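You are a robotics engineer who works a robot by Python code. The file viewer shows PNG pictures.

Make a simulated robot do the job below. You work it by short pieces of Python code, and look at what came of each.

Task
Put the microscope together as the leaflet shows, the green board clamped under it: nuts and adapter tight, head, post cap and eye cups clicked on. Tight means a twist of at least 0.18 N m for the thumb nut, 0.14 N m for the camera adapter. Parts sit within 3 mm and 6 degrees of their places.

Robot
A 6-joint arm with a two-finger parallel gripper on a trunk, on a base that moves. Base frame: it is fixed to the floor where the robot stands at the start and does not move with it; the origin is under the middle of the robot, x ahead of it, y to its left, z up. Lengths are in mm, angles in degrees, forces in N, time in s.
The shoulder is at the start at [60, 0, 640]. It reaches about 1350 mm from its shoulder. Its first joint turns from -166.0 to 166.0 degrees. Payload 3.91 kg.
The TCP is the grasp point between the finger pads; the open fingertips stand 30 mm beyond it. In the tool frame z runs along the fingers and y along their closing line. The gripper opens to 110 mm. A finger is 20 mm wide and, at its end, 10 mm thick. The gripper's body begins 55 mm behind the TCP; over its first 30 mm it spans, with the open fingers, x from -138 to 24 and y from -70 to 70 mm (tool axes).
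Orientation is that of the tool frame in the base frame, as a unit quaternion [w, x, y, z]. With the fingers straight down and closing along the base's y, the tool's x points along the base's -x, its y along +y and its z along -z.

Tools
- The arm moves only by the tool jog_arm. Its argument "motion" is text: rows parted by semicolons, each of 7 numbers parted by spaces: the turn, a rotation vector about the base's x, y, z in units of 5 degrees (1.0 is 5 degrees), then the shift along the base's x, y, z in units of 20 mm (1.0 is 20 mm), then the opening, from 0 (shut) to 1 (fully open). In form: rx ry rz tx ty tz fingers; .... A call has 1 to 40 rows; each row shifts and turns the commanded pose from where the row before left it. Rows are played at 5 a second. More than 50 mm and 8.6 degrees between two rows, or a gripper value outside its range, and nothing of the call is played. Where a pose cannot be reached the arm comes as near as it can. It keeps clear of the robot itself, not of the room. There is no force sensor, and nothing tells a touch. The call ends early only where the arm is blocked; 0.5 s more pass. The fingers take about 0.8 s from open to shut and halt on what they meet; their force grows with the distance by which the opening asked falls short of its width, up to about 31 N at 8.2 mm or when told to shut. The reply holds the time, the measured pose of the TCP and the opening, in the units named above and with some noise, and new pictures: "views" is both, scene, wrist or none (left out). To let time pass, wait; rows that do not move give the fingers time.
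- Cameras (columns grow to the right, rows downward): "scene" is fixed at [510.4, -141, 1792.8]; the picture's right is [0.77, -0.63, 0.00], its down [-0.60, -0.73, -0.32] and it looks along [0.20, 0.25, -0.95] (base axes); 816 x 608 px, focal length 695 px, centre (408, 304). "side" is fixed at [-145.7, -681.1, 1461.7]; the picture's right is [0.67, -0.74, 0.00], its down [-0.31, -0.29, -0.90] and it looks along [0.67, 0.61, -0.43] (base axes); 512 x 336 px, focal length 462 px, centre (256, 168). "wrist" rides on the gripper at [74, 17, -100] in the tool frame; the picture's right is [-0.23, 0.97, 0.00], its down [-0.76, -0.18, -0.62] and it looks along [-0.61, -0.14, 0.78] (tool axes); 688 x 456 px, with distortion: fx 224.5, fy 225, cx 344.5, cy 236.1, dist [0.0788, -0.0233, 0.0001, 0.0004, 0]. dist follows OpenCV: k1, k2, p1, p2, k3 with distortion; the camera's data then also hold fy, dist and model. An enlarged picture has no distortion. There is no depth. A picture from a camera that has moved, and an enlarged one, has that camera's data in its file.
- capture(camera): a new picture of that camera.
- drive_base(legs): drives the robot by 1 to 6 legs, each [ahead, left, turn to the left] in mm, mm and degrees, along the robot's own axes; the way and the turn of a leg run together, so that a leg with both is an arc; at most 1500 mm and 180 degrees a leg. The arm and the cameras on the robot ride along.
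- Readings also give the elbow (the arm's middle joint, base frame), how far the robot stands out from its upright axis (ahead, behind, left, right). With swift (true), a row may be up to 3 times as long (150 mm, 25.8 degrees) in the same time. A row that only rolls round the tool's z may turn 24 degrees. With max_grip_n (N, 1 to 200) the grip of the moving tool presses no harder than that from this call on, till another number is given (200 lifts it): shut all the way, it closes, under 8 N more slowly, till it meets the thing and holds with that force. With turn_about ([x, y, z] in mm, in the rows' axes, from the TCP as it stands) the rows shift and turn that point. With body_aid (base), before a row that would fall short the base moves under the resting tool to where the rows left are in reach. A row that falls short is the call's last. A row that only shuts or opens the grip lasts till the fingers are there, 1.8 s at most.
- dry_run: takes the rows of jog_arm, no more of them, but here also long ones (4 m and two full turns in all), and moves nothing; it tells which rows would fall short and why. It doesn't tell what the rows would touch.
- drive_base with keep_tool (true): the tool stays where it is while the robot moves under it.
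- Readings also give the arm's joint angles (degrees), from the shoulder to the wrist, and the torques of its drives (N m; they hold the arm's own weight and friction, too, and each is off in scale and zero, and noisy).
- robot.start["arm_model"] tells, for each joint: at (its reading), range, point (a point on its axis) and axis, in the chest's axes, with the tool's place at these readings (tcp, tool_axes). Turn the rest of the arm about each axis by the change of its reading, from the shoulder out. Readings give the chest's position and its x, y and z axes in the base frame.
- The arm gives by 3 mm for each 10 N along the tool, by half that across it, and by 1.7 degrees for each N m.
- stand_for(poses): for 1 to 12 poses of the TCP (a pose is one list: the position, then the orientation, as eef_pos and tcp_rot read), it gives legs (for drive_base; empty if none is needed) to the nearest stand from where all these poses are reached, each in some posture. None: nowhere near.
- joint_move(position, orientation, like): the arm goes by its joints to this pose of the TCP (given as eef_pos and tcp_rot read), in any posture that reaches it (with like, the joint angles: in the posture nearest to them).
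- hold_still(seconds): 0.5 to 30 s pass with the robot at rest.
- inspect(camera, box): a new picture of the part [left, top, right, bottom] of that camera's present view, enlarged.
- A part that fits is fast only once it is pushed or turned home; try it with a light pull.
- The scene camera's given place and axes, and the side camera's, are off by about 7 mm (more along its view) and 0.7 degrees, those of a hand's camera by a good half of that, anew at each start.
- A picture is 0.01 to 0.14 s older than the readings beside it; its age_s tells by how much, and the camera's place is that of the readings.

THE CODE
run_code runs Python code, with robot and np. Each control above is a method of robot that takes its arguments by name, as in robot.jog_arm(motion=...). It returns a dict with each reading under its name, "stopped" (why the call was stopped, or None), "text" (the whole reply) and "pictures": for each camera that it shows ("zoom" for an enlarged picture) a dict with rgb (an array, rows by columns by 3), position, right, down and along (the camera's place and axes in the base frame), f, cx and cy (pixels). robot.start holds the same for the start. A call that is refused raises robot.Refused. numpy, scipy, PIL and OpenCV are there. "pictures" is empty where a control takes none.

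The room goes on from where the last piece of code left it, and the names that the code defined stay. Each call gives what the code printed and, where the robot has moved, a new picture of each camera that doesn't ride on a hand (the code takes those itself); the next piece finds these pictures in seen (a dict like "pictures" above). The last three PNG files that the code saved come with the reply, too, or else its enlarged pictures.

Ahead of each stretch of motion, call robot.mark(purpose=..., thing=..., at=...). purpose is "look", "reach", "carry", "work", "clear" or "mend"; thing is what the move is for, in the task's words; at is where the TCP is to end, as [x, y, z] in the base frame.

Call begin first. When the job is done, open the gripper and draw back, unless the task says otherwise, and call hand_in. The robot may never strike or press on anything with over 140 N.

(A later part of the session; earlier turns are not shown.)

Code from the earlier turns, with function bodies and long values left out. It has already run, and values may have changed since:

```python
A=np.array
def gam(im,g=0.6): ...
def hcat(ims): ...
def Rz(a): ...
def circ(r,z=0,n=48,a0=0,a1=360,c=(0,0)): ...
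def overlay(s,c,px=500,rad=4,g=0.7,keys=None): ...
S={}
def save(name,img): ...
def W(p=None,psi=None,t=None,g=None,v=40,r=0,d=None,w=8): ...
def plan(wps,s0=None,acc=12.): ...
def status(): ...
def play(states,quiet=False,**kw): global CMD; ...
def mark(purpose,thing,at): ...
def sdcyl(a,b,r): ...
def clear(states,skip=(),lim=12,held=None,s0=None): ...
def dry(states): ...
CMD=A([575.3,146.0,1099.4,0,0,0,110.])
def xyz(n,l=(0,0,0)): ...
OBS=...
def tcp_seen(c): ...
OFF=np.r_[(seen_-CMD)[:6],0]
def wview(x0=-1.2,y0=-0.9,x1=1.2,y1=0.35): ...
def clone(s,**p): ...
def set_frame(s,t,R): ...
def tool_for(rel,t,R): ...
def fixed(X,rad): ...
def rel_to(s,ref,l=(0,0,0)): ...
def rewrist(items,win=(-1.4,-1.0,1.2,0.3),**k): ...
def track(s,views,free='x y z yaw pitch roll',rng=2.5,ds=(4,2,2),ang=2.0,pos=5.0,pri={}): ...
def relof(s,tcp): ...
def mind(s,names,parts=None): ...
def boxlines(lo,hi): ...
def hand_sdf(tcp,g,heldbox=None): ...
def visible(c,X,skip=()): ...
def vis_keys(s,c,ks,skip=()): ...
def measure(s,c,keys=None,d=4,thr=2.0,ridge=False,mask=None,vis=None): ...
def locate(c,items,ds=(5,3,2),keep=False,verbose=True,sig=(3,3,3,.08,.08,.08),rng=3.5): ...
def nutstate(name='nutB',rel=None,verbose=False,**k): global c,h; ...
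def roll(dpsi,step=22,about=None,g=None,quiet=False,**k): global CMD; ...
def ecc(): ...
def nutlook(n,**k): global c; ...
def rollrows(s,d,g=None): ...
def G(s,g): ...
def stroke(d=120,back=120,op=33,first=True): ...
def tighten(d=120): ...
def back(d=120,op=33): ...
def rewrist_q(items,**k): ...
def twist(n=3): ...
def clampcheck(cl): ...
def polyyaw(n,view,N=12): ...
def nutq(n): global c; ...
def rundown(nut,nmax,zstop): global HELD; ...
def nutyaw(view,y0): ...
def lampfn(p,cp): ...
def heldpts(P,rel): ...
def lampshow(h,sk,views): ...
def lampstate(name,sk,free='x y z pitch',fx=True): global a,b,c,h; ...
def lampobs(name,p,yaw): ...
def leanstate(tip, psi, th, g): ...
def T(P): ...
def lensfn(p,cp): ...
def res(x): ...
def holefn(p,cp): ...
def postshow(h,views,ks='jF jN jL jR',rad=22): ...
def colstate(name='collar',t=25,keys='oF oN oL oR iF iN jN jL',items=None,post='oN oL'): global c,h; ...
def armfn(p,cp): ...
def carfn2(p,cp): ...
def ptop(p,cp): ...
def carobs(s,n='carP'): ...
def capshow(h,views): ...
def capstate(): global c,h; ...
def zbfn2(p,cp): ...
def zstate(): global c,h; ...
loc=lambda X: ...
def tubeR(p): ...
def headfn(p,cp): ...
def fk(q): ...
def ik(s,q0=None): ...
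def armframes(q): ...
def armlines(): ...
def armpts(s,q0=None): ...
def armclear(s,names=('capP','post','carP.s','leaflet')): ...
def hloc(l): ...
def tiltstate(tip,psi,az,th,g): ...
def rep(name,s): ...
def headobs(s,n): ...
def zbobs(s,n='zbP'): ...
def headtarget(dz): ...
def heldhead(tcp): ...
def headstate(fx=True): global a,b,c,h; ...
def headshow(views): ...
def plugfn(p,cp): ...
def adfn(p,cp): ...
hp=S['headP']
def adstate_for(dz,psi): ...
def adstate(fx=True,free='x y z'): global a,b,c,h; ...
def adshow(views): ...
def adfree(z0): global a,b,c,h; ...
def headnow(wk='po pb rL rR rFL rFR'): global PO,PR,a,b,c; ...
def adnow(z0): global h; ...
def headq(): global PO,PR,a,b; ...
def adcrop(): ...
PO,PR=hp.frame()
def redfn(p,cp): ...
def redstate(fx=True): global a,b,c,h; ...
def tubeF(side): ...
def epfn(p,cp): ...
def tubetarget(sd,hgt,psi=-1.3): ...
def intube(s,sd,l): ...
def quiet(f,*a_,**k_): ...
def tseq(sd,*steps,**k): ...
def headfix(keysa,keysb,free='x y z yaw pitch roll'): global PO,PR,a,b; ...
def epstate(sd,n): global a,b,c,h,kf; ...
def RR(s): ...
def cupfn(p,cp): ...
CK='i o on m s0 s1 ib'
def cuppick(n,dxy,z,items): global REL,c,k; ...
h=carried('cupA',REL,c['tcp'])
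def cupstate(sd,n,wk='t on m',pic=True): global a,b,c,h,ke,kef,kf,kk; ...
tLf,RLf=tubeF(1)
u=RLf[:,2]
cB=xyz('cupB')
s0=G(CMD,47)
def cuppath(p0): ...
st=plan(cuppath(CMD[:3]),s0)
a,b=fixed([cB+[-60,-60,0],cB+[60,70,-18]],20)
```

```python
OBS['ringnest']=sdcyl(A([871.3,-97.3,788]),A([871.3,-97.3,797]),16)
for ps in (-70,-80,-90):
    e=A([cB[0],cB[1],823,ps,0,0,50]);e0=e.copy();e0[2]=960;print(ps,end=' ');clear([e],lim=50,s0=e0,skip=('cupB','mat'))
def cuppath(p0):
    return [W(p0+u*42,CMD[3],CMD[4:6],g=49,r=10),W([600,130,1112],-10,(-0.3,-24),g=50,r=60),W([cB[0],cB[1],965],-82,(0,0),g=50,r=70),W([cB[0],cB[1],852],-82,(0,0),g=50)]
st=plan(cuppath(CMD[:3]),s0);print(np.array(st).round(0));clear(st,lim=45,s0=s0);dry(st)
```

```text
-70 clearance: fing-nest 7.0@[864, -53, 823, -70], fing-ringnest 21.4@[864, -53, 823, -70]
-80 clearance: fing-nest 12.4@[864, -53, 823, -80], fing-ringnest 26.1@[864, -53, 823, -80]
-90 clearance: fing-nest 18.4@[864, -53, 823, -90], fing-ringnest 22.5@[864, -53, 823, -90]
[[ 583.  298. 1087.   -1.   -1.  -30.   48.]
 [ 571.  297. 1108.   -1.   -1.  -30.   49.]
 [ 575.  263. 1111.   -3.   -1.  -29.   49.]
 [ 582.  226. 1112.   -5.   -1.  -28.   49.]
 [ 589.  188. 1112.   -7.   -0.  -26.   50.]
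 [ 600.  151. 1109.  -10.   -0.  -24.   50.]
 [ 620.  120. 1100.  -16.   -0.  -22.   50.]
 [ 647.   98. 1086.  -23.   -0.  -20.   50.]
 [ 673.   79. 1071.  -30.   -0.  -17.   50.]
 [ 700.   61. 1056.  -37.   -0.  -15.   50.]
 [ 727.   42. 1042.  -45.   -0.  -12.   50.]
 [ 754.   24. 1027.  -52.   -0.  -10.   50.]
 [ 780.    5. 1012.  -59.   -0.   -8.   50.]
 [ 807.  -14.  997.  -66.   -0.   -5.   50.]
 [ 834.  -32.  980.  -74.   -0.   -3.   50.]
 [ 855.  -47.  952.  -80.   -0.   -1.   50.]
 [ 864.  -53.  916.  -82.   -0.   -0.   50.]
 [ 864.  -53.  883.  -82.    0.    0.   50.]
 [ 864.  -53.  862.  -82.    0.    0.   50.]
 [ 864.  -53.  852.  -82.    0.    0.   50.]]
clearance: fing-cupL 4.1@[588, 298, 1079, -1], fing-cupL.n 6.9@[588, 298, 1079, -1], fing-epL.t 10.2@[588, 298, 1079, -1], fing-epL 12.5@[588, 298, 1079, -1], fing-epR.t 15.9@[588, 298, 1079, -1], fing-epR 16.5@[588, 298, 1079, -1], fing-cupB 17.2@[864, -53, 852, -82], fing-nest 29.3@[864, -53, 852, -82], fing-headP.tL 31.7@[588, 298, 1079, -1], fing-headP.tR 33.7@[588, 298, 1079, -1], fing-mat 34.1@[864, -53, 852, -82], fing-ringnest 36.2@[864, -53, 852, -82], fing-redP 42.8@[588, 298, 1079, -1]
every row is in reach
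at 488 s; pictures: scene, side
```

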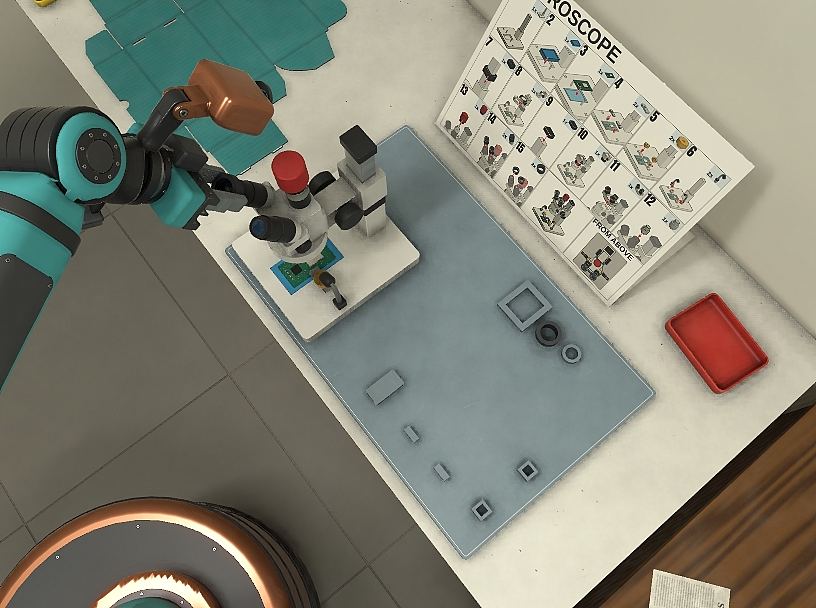

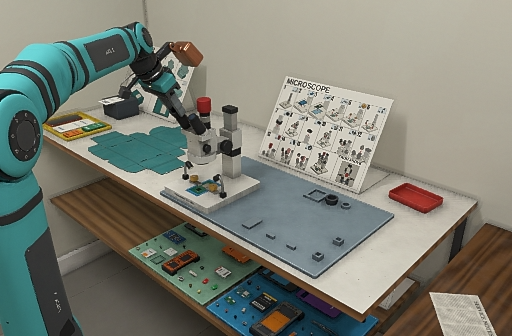

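```python
HELD=None
mark('clear','eye cup',CMD[:3]+u*42)
e=G(CMD,49);e[:3]+=u*0.8;play([e],True)
st=plan(cuppath(CMD[:3]))
mark('reach','eye cup',[cB[0],cB[1],823.5])
play(st)
CBI={'cupB':'i o on m','stand':'bN bR bF','capP':'oN oR','postblock':''};CBI.pop('postblock')
c=rewrist(CBI)
k=clone(S['cupB']);track(k,[(c,CK)],'x y',rng=1.5,ds=(8,5,3,2));print(relof(k,c['tcp'])[0],OFF)
a,b=fixed([PO+[-110,0,-40],PO+[15,0,70],PO+[-110,0,80]],40)
save('c.png',hcat([overlay(k,c,px=700,g=0.5,rad=30),gam(a['rgb'],0.7)]))
```

```text
t=493.9 meas [863.5, -52.3, 850.6, -81.97, 0.06, 0.25, 49.9] err [-0.94, 1.06, -1.4, 0.03, 0.06, 0.25] tq [-0.72, -47.84, -0.89, -19.79, -0.1, -0.45, -0.03] j6 78.2 
view k [ 0.02  2.41 -0.32 -0.   -0.   -0.  ] sd [0.22 0.22 0.13] cupB:99/0.22
seen [863.56 -53.3  851.11 -82.03   0.14   0.1   49.9 ] seen-meas [ 0.06 -1.    0.51 -0.06  0.08 -0.15] seen-cmd [-0.88  0.07 -0.89 -0.03  0.14  0.1 ]
x=864.44(0.02) y=-53.36(0.02) | wrist:116/0.20
[-0.30666051  0.91813353 45.19759076] [-0.88267579  0.06502915 -0.88507533 -0.03364258  0.14481021  0.09648551  0.        ]
at 494 s; pictures: scene, side, c.png
```

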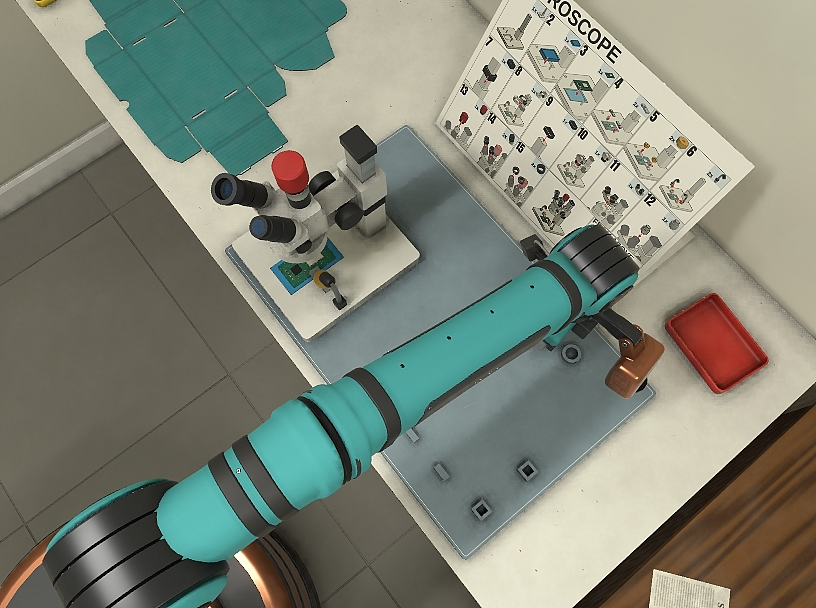

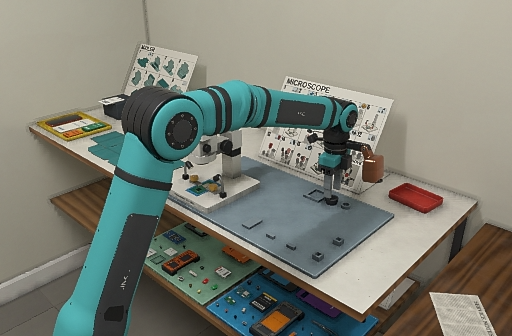

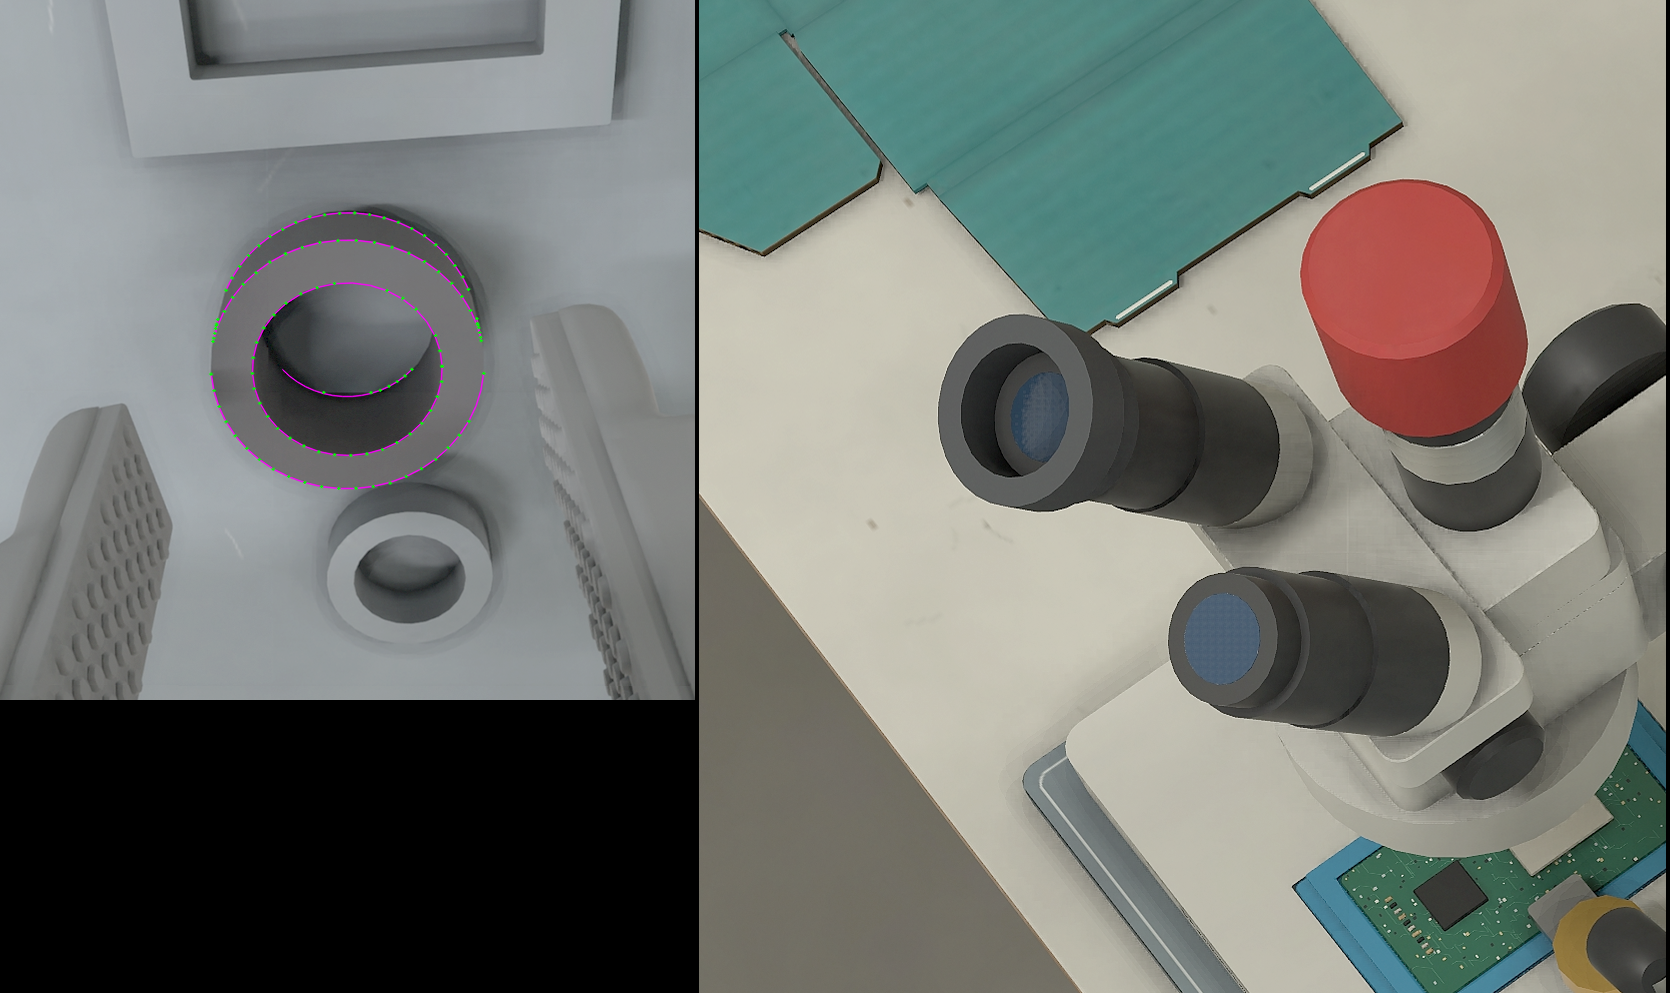

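```python
k0=clone(hp);track(k0,[(a,'tsR0 tsR1 abR tbL tbR pb')],'x y yaw',rng=0.5,ds=(6,4,2));print(rel_to(k0,hp))
cuppick('cupB',(0.5,0),824.0,CBI)
```

```text
x=674.77(0.04) y=264.91(0.05) yaw=-1.50(0.07) | scene:92/0.25
[ 0.65  0.03 -0.01 -0.24 -0.   -0.  ]
t=494.9 meas [864.9, -51.8, 824.3, -81.97, 0.13, 0.5, 48.1] err [-0.04, 1.56, 0.3, 0.03, 0.13, 0.5] tq [0.67, -49.62, -0.53, -19.7, 0.02, -0.46, -0.07] j6 78.1 
view k [0.24 0.91 0.62 0.01 0.   0.  ] sd [0.18 0.18 0.1 ] cupB:101/0.23
seen [865.41 -53.6  823.76 -82.05   0.16   0.37  48.1 ] seen-meas [ 0.51 -1.8  -0.54 -0.07  0.03 -0.12] seen-cmd [ 0.47 -0.24 -0.24 -0.05  0.16  0.37]
x=864.44(0.02) y=-53.36(0.05) z=805.92(0.09) | wrist:109/0.24
[ 0.3101979  -0.81862429 17.85447938] [ 0.46875807 -0.24320427 -0.23554651 -0.04794749  0.16065964  0.37463151  0.        ]
t=495.6 meas [865.3, -52.8, 823.2, -81.97, 0.05, 0.41, 36.9] err [0.36, 0.56, -0.8, 0.03, 0.05, 0.41] tq [0.53, -48.26, -0.39, -19.94, 0.05, -0.3, -0.07] j6 78.2 
x=864.58(0.02) y=-51.37(0.06) z=806.64(0.11) pitch=0.15(0.19) roll=0.00(0.14) | wrist:96/0.20
(array([ 1.48878699, -0.39346431, 16.5624927 ]), array([[-0.13963622,  0.99020174,  0.00149671],
       [ 0.99019228,  0.13964155, -0.00441368],
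       [-0.00457944,  0.00086573, -0.99998914]]))
at 496 s; pictures: scene, side, c.png
```

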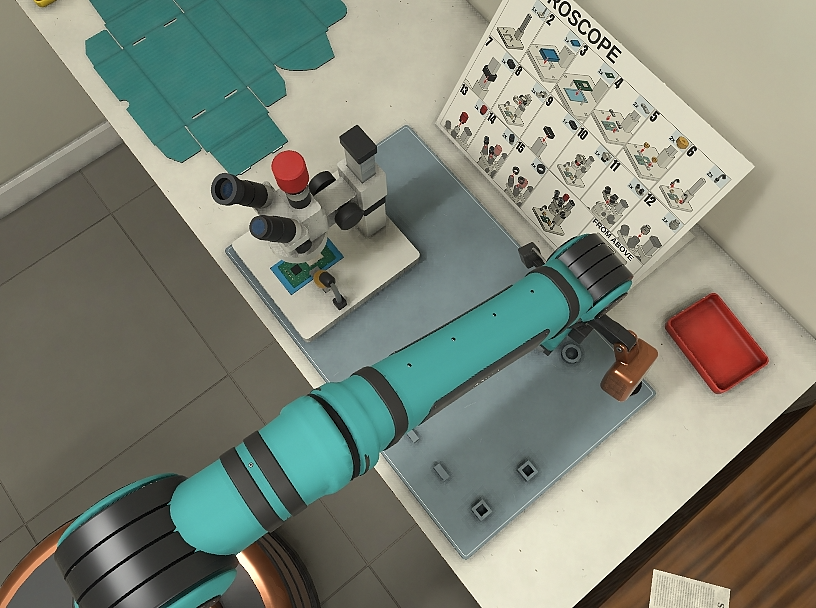

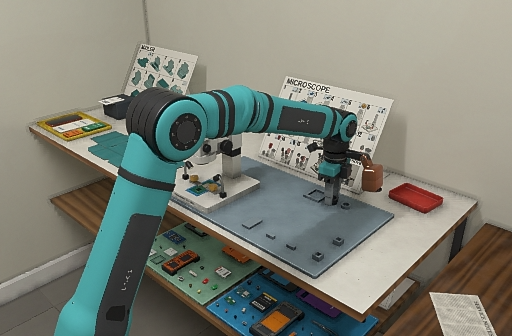

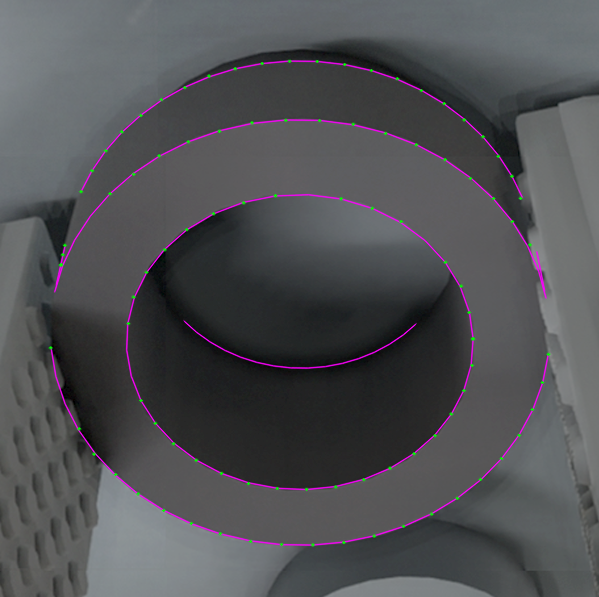

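```python
tc=tcp_seen(c);REL=relof(k,tc);print(REL)
# move the head's riders with the head
t0_,R0h=hp.frame();t1_,R1h=k0.frame()
for n in ('epL','epR','cupL','redP'):
    o_,Ro_=S[n].frame();set_frame(S[n],t1_+R1h@R0h.T@(o_-t0_),R1h@R0h.T@Ro_)
hp.p.update(k0.p);PO,PR=hp.frame();headobs(hp,'headP')
OBS.pop('cupB',None)
HELD=([0.4,0,24],[38,38,12]);HPT=(heldpts(np.r_[circ(19,0,12),circ(19,-10,12),circ(16.2,-18,12)],REL),36.9)
def tubetarget(sd,hgt,psi=-1.5,dx=0):
    t,R=tubeF(sd);ph=0
    for i in range(4):
        e=tool_for(REL,t+R[:,2]*hgt,R@Rz(ph));ph+=psi-e[3]
    return tool_for(REL,t+R[:,2]*hgt+R[:,0]*dx,R@Rz(ph))
tg=tubetarget(-1,48+5.5,dx=-0.4);pre=tubetarget(-1,48+30);print(tg,pre)
wps=[W([CMD[0],CMD[1],935],-82,(0,0),r=60),W([600,125,1105],-8,(-0.3,-26),r=60),W(pre[:3],pre[3],pre[4:6],r=14),W(tg[:3],tg[3],tg[4:6],v=18)]
st=plan(wps);print(np.array(st).round(0));clear(st,lim=35,held=HPT);dry(st)
e=tubetarget(-1,40);e[6]=48;clear([e],lim=20,s0=e)
```

```text
(array([ 0.43895184, -0.00567531, 17.29726199]), array([[-0.13995431,  0.99015736,  0.00108881],
       [ 0.99015208,  0.13995718, -0.00329274],
       [-0.00341272,  0.00061725, -0.99999399]]))
[ 582.87622071  236.38585746 1087.8682398    -1.5          -0.97131874  -30.47585589    0.        ] [ 570.77029727  236.6927057  1109.16994071   -1.5          -0.97131874  -30.47585589    0.        ]
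[[ 865.  -53.  838.  -82.    0.    0.    0.]
 [ 865.  -53.  864.  -82.    0.    0.    0.]
 [ 863.  -52.  900.  -81.   -0.   -0.    0.]
 [ 850.  -43.  935.  -78.   -0.   -1.    0.]
 [ 826.  -27.  960.  -71.   -0.   -4.    0.]
 [ 799.   -9.  977.  -64.   -0.   -6.    0.]
 [ 773.    9.  994.  -56.   -0.   -9.    0.]
 [ 746.   27. 1011.  -49.   -0.  -12.    0.]
 [ 720.   44. 1028.  -41.   -0.  -14.    0.]
 [ 693.   62. 1045.  -34.   -0.  -17.    0.]
 [ 667.   80. 1062.  -27.   -0.  -19.    0.]
 [ 640.   98. 1079.  -19.   -0.  -22.    0.]
 [ 614.  121. 1095.  -12.   -0.  -25.    0.]
 [ 595.  154. 1104.   -7.   -0.  -27.    0.]
 [ 583.  191. 1107.   -4.   -1.  -29.    0.]
 [ 574.  223. 1109.   -2.   -1.  -30.    0.]
 [ 578.  237. 1097.   -2.   -1.  -30.    0.]
 [ 583.  236. 1088.   -2.   -1.  -30.    0.]]
clearance: held-mat 5.4@[865, -53, 829, -82], held-epR.t 6.0@[583, 236, 1088, -2], held-nest 10.6@[865, -53, 829, -82], fing-mat 10.8@[865, -53, 829, -82], fing-epR.t 11.8@[583, 236, 1088, -2], held-ringnest 12.0@[865, -53, 829, -82], held-epR 13.3@[583, 236, 1088, -2], fing-cupL 14.1@[583, 236, 1088, -2], fing-nest 14.7@[865, -53, 829, -82], fing-epR 18.8@[583, 236, 1088, -2], fing-cupL.n 19.8@[583, 236, 1088, -2], fing-epL.t 22.9@[583, 236, 1088, -2], fing-ringnest 23.0@[865, -53, 829, -82], held-cupL 24.0@[583, 236, 1088, -2], fing-epL 26.2@[583, 236, 1088, -2], held-cupL.n 29.6@[583, 236, 1088, -2], held-epL.t 32.8@[583, 236, 1088, -2], held-epL 33.5@[583, 236, 1088, -2]
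every row is in reach
clearance: fing-cupL 8.6@[590, 236, 1076, -2], fing-epR 10.1@[590, 236, 1076, -2], fing-epR.t 10.7@[590, 236, 1076, -2], fing-cupL.n 11.3@[590, 236, 1076, -2], fing-epL 13.7@[590, 236, 1076, -2], fing-epL.t 14.6@[590, 236, 1076, -2]
at 496 s; pictures: scene, side
```

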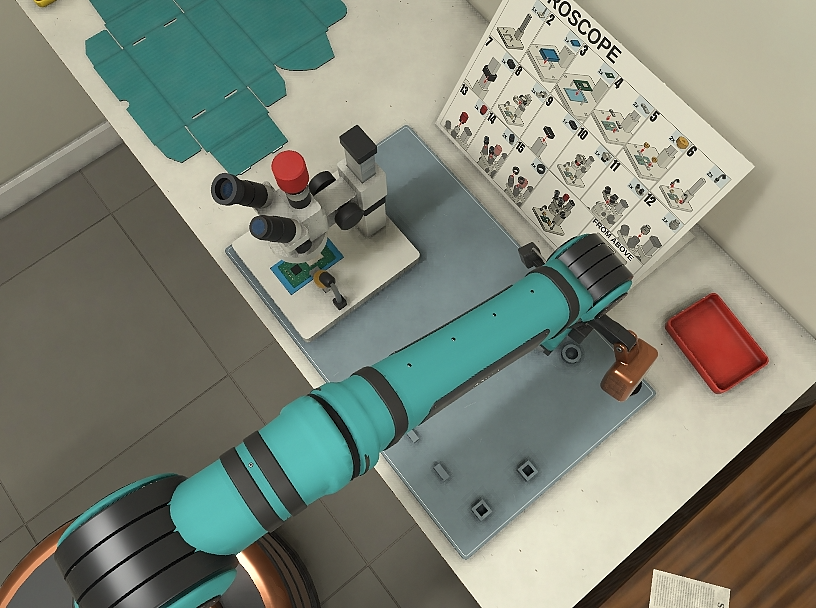

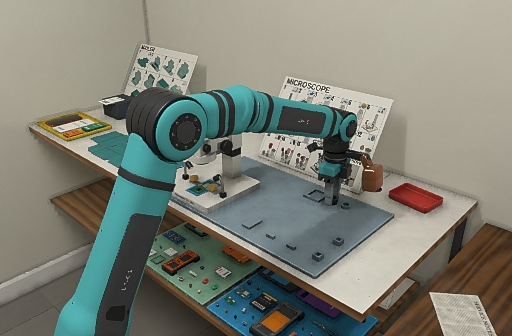

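```python
mark('carry','eye cup',tubetarget(-1,40)[:3])
play(st)
HI10={'headP':'tbR tbL rbN toR toL','stand':'bN bL bR bF'}
a,b=fixed([PO+[-100,0,-40],PO+[15,0,70],PO+[-110,0,80]],50)
kc=clone(S['cupL']);track(kc,[(a,'i o on'),(b,'i o s0 s1')],'x y z',rng=1,ds=(6,4,2));print(intube(kc,1,(0,0,-18)))
if abs(intube(kc,1,(0,0,-18))[2]-22)<1: S['cupL']=kc;HI10['cupL']='i o on'
r=cupstate(-1,'cupB')
```

```text
t=500.3 meas [584.2, 236.5, 1088.9, -1.66, -1.25, -30.0, 36.9] err [1.32, 0.11, 1.03, -0.16, -0.27, 0.48] tq [0.95, -16.51, -0.32, -21.48, -0.29, -1.12, -0.11] j6 35.8 
x=599.52(0.05) y=298.11(0.11) z=1061.02(0.15) | scene:41/0.14 side:50/0.32
[-0.56  0.23 22.02 -0.34  0.19]
   head moved [-0.01 -0.04  0.09  0.02]
seen [ 582.87  236.81 1088.96   -1.68   -1.21  -30.12   36.9 ] seen-meas [-1.33  0.31  0.06 -0.02  0.03 -0.12] seen-cmd [-0.    0.42  1.1  -0.18 -0.24  0.36]
   cup bottom [-0.04  0.24 36.37  0.28  0.32] eyepiece top [-0.43 -0.04 30.  ] diff [0.39 0.28 6.37 0.39 0.25] in hand [ 0.43 -0.01 17.38]
   fixed: cup [-0.21  0.24 36.6 ] eyepiece [-0.77  0.37 29.32]
at 500 s; pictures: scene, side, e.png
```

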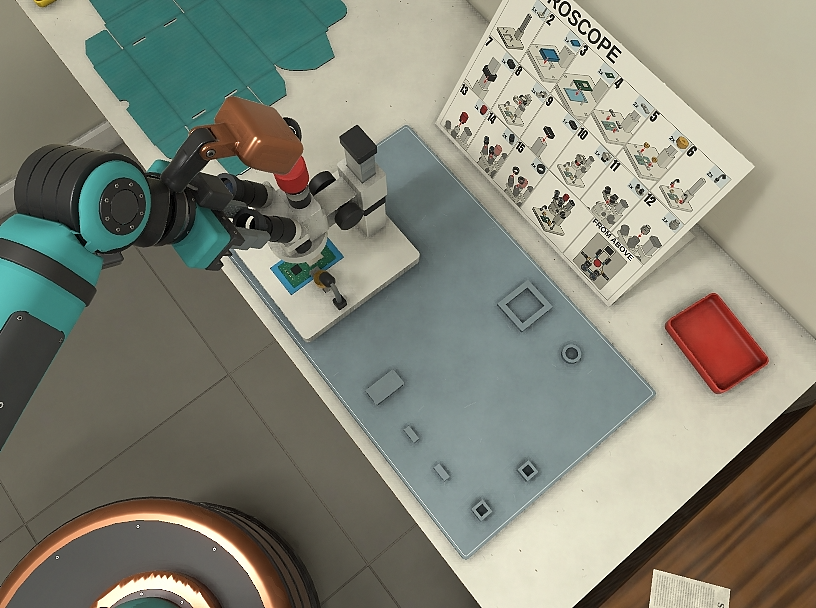

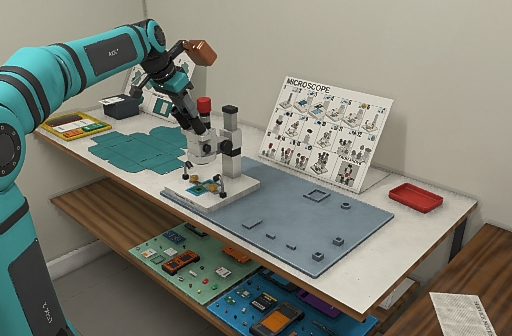

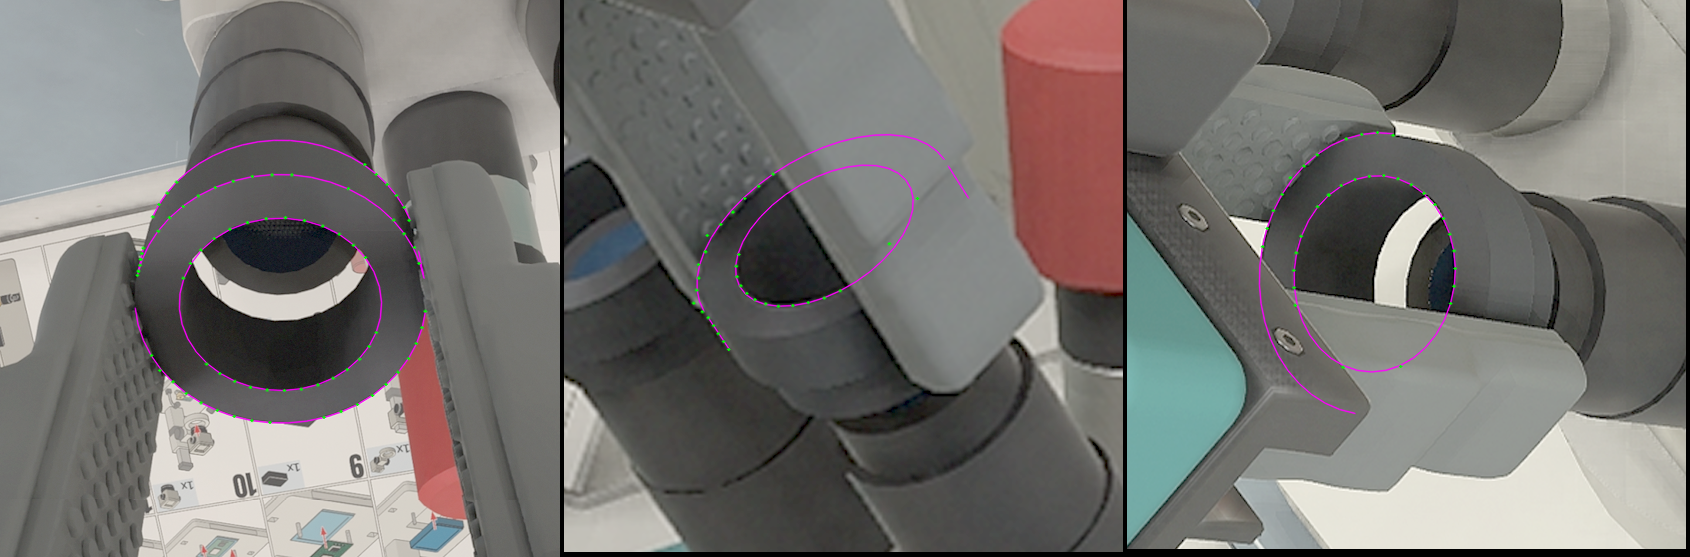

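```python
tseq(-1,(-0.2,-0.2,-3.8))
r=cupstate(-1,'cupB')
```

```text
t=500.8 meas [584.1, 236.6, 1084.8, -1.66, -1.25, -30.0, 36.9] err [-0.53, 0.46, 0.31, -0.16, -0.27, 0.48] tq [0.77, -16.54, -0.34, -21.13, -0.23, -1.04, -0.17] j6 35.8 
   err in tube axes [-0.31  0.44  0.54]
   head moved [-0.01 -0.04  0.09  0.02]
seen [ 584.05  235.97 1085.69   -1.68   -1.23  -30.12   36.9 ] seen-meas [-0.05 -0.63  0.89 -0.02  0.02 -0.12] seen-cmd [-0.58 -0.17  1.19 -0.18 -0.25  0.36]
   cup bottom [-0.64 -0.56 32.91  0.27  0.3 ] eyepiece top [-0.41 -0.05 29.95] diff [-0.23 -0.51  2.96  0.38  0.23] in hand [ 0.4  -0.01 17.41]
   fixed: cup [-0.83 -0.54 33.08] eyepiece [-0.84  0.48 29.12]
at 501 s; pictures: scene, side, e.png
```

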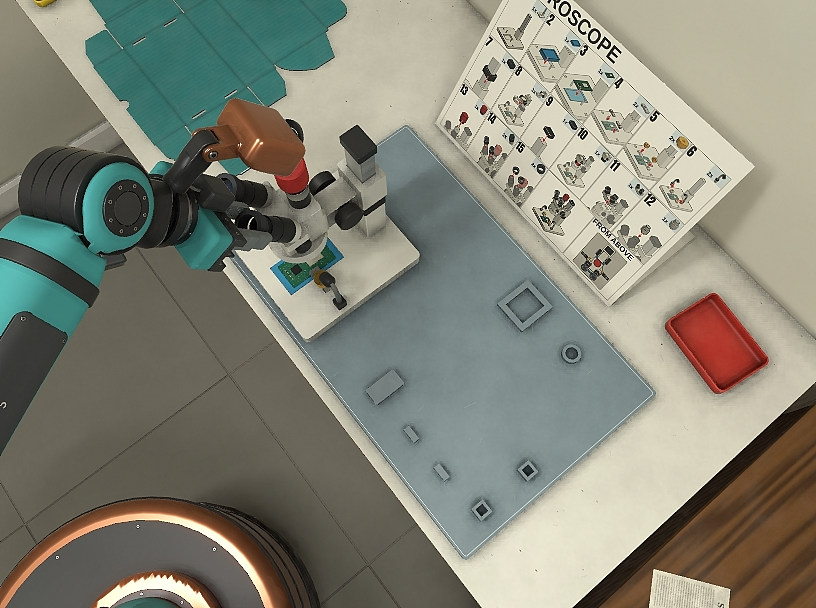

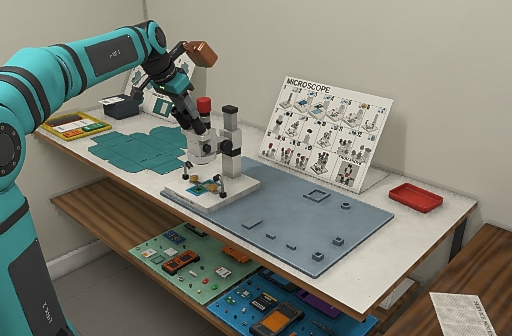

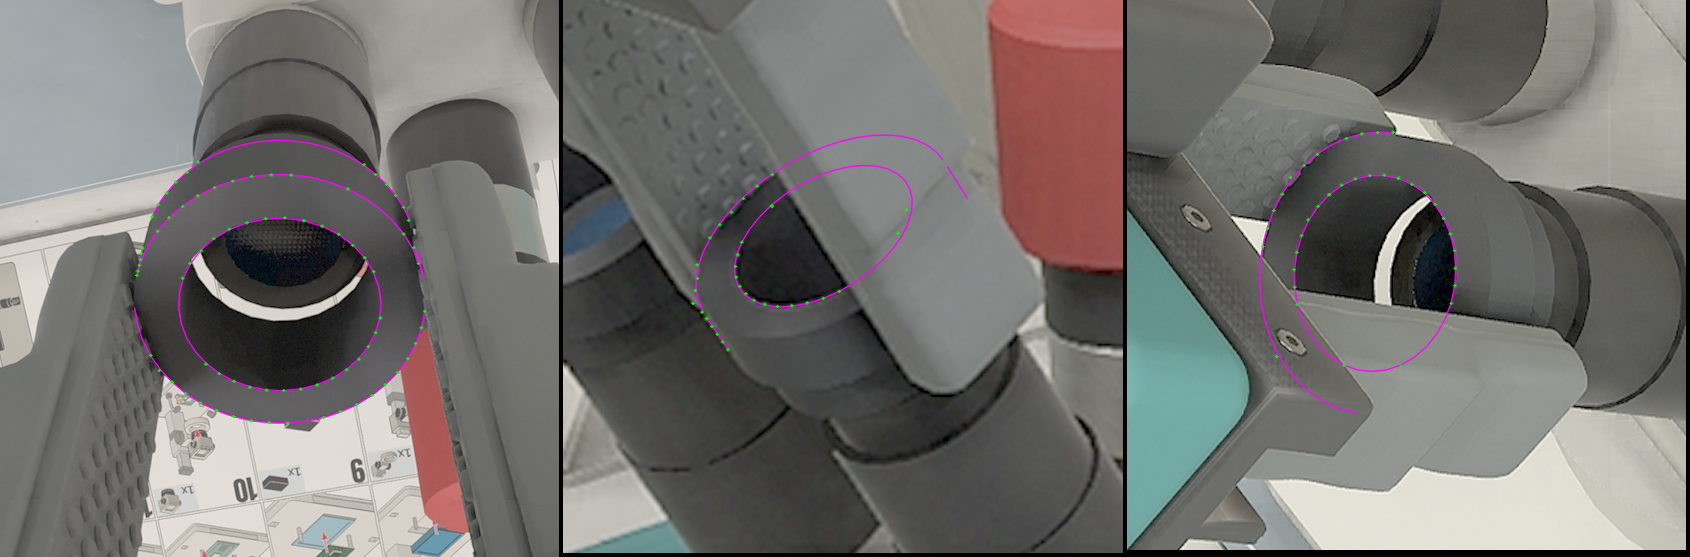

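```python
tseq(-1,(0.3,0.45,-1.8),(0,0,-4.0))
r=cupstate(-1,'cupB',wk='m')
```

```text
t=501.6 meas [585.5, 235.6, 1080.5, -1.66, -1.13, -30.11, 36.9] err [-2.35, -0.91, 0.85, -0.16, -0.16, 0.36] tq [1.22, -16.72, -0.8, -20.48, -0.21, -0.85, -0.12] j6 35.8 
   err in tube axes [-1.57 -0.97  1.91]
   head moved [-0.02 -0.08  0.08  0.03]
seen [ 586.72  235.86 1080.28   -1.68   -1.16  -30.17   36.9 ] seen-meas [ 1.22  0.26 -0.22 -0.02 -0.03 -0.06] seen-cmd [-1.13 -0.65  0.63 -0.18 -0.19  0.3 ]
   cup bottom [-1.07 -0.56 26.92  0.24  0.23] eyepiece top [-1.06 -0.34 30.28] diff [-0.01 -0.22 -3.36  0.35  0.16] in hand [ 0.41 -0.01 17.39]
   fixed: cup [-1.25 -0.56 27.09] eyepiece [-0.99  0.43 29.19]
at 502 s; pictures: scene, side, e.png
```

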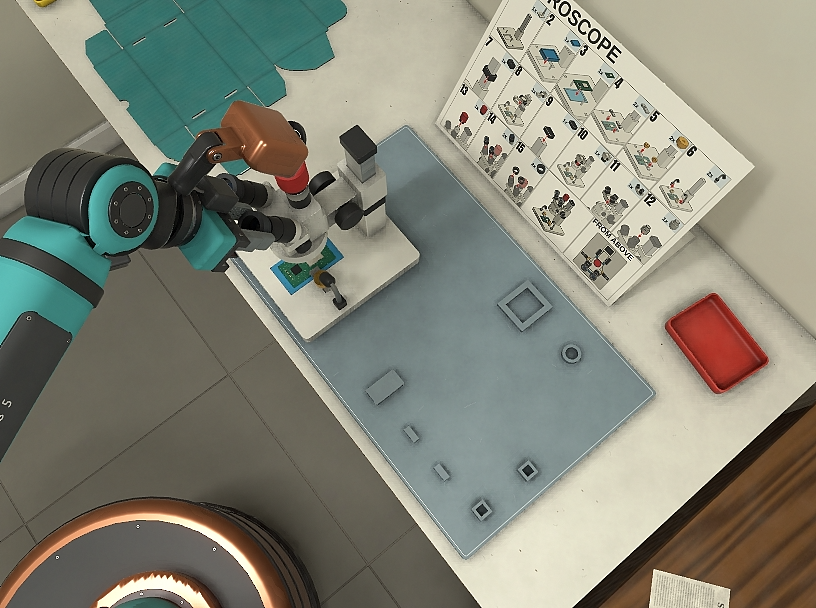

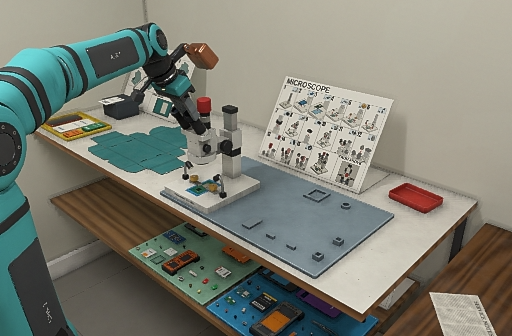

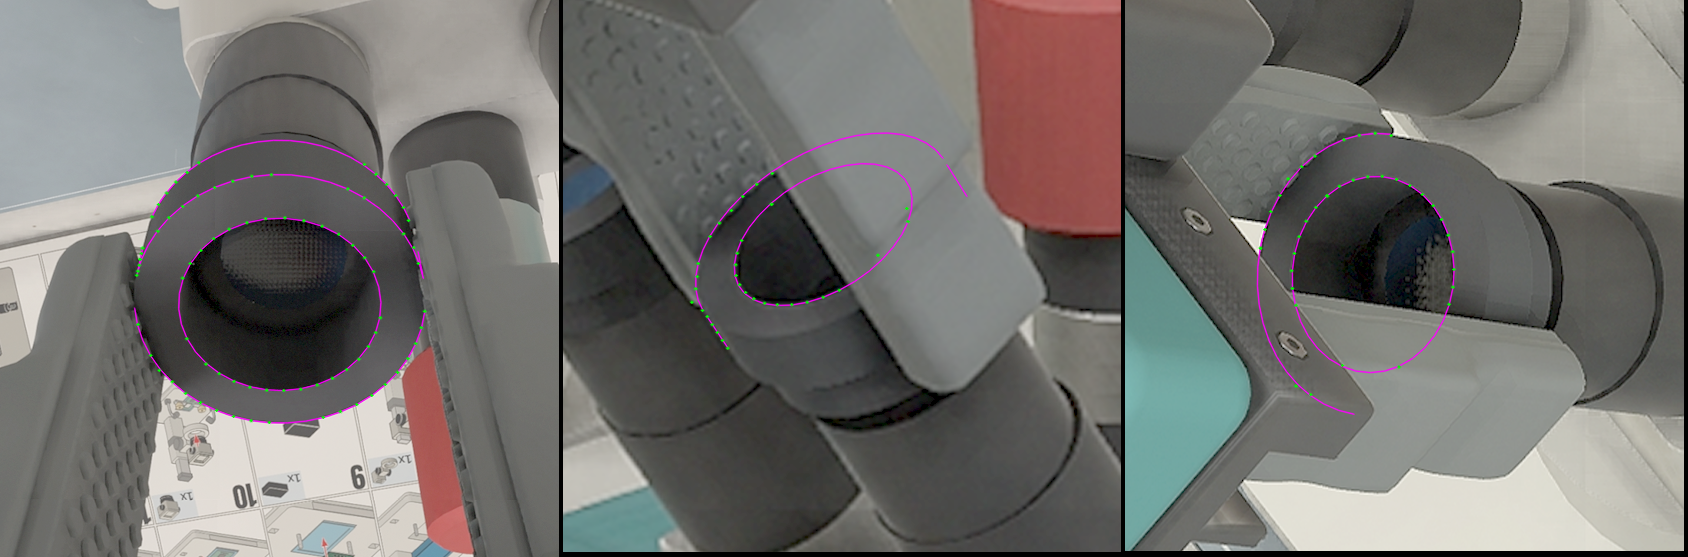

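```python
mark('work','eye cup',tubetarget(-1,40)[:3])
tseq(-1,(0.6,0.5,-3),(0,0,-3),(0,0,-2.2),(0,0,-1.6))
r=cupstate(-1,'cupB',wk='m');w0=wview(-0.2,-0.42,0.28,0.0)
```

```text
t=502.5 meas [590.0, 237.0, 1075.7, -1.66, -1.13, -30.25, 36.9] err [-3.36, 0.13, 4.18, -0.16, -0.16, 0.22] tq [2.95, -10.43, -0.6, -16.49, -0.36, -0.92, -0.15] j6 35.8 
   err in tube axes [-0.77  0.04  5.31]
   head moved [ 0.   -0.11  0.02  0.07]
seen [ 590.03  236.44 1076.47   -1.72   -1.17  -30.32   36.9 ] seen-meas [ 0.03 -0.56  0.77 -0.06 -0.04 -0.07] seen-cmd [-3.32 -0.43  4.95 -0.22 -0.2   0.16]
   cup bottom [-0.08  0.09 21.97  0.05  0.26] eyepiece top [-1.19  0.01 30.38] diff [ 1.11  0.08 -8.41  0.16  0.19] in hand [ 0.43 -0.01 17.38]
   fixed: cup [-0.25 -0.02 22.05] eyepiece [-0.71  0.63 28.89]
at 502 s; pictures: scene, side, e.png
```

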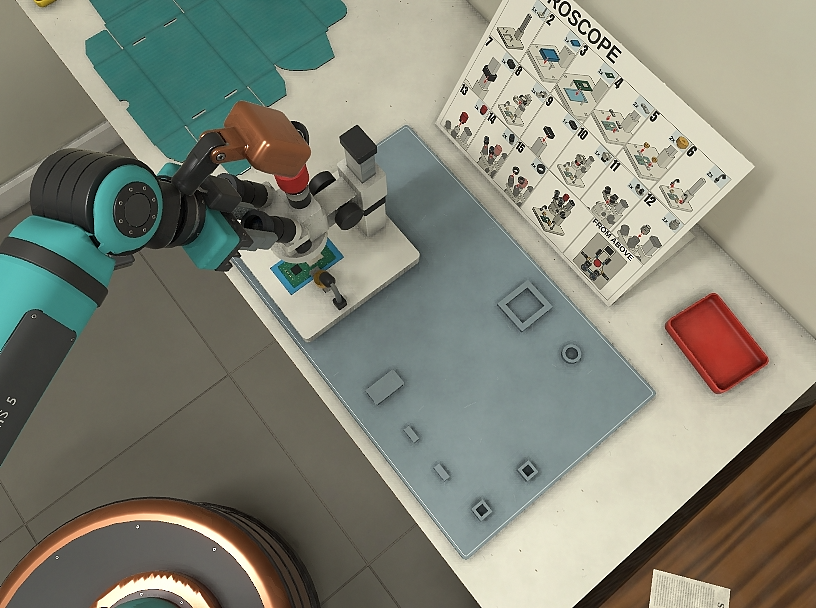

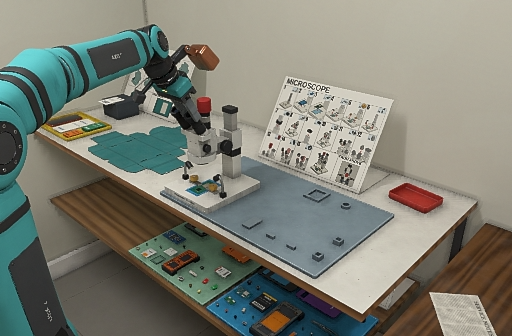

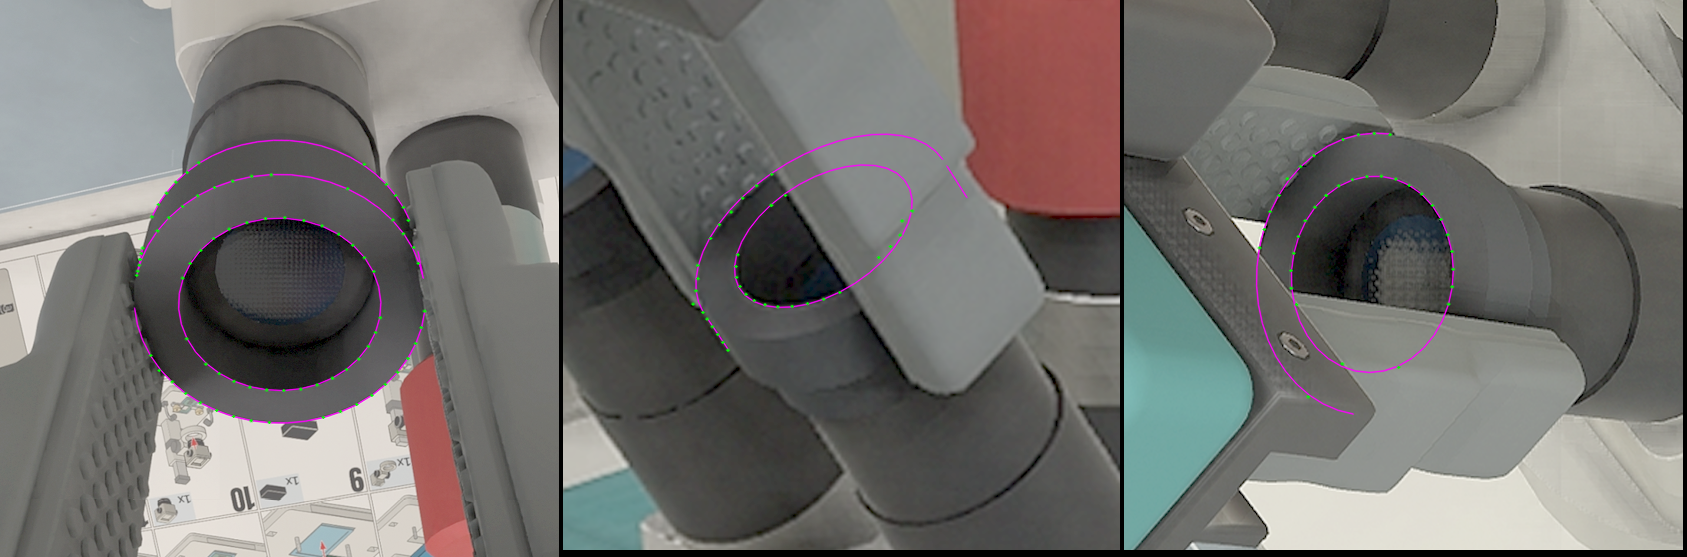

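```python
tseq(-1,(-0.2,0,4.8),(0,0,3.2))
r=cupstate(-1,'cupB',wk='m');w1=wview(-0.2,-0.42,0.28,0.0)
save('d.png',hcat([gam(w0['rgb'],0.5),gam(w1['rgb'],0.5)]))
```

```text
t=503.3 meas [589.7, 236.1, 1077.2, -1.66, -1.13, -30.14, 36.9] err [0.58, -0.88, -1.11, -0.16, -0.16, 0.33] tq [0.89, -17.97, -1.23, -22.44, -0.34, -1.06, -0.13] j6 35.8 
   err in tube axes [-0.04 -0.86 -1.26]
   head moved [ 0.05 -0.1   0.1   0.06]
seen [ 589.29  236.07 1077.94   -1.66   -1.15  -30.31   36.9 ] seen-meas [-0.41 -0.03  0.74  0.   -0.01 -0.17] seen-cmd [ 0.17 -0.91 -0.37 -0.16 -0.18  0.17]
   cup bottom [ 0.04 -0.27 23.63 -0.03  0.19] eyepiece top [-1.16  0.25 30.36] diff [ 1.2  -0.52 -6.73  0.08  0.12] in hand [ 0.45 -0.01 17.35]
   fixed: cup [-0.06 -0.28 23.71] eyepiece [-0.33  0.06 31.09]
at 503 s; pictures: scene, side, e.png, d.png
```

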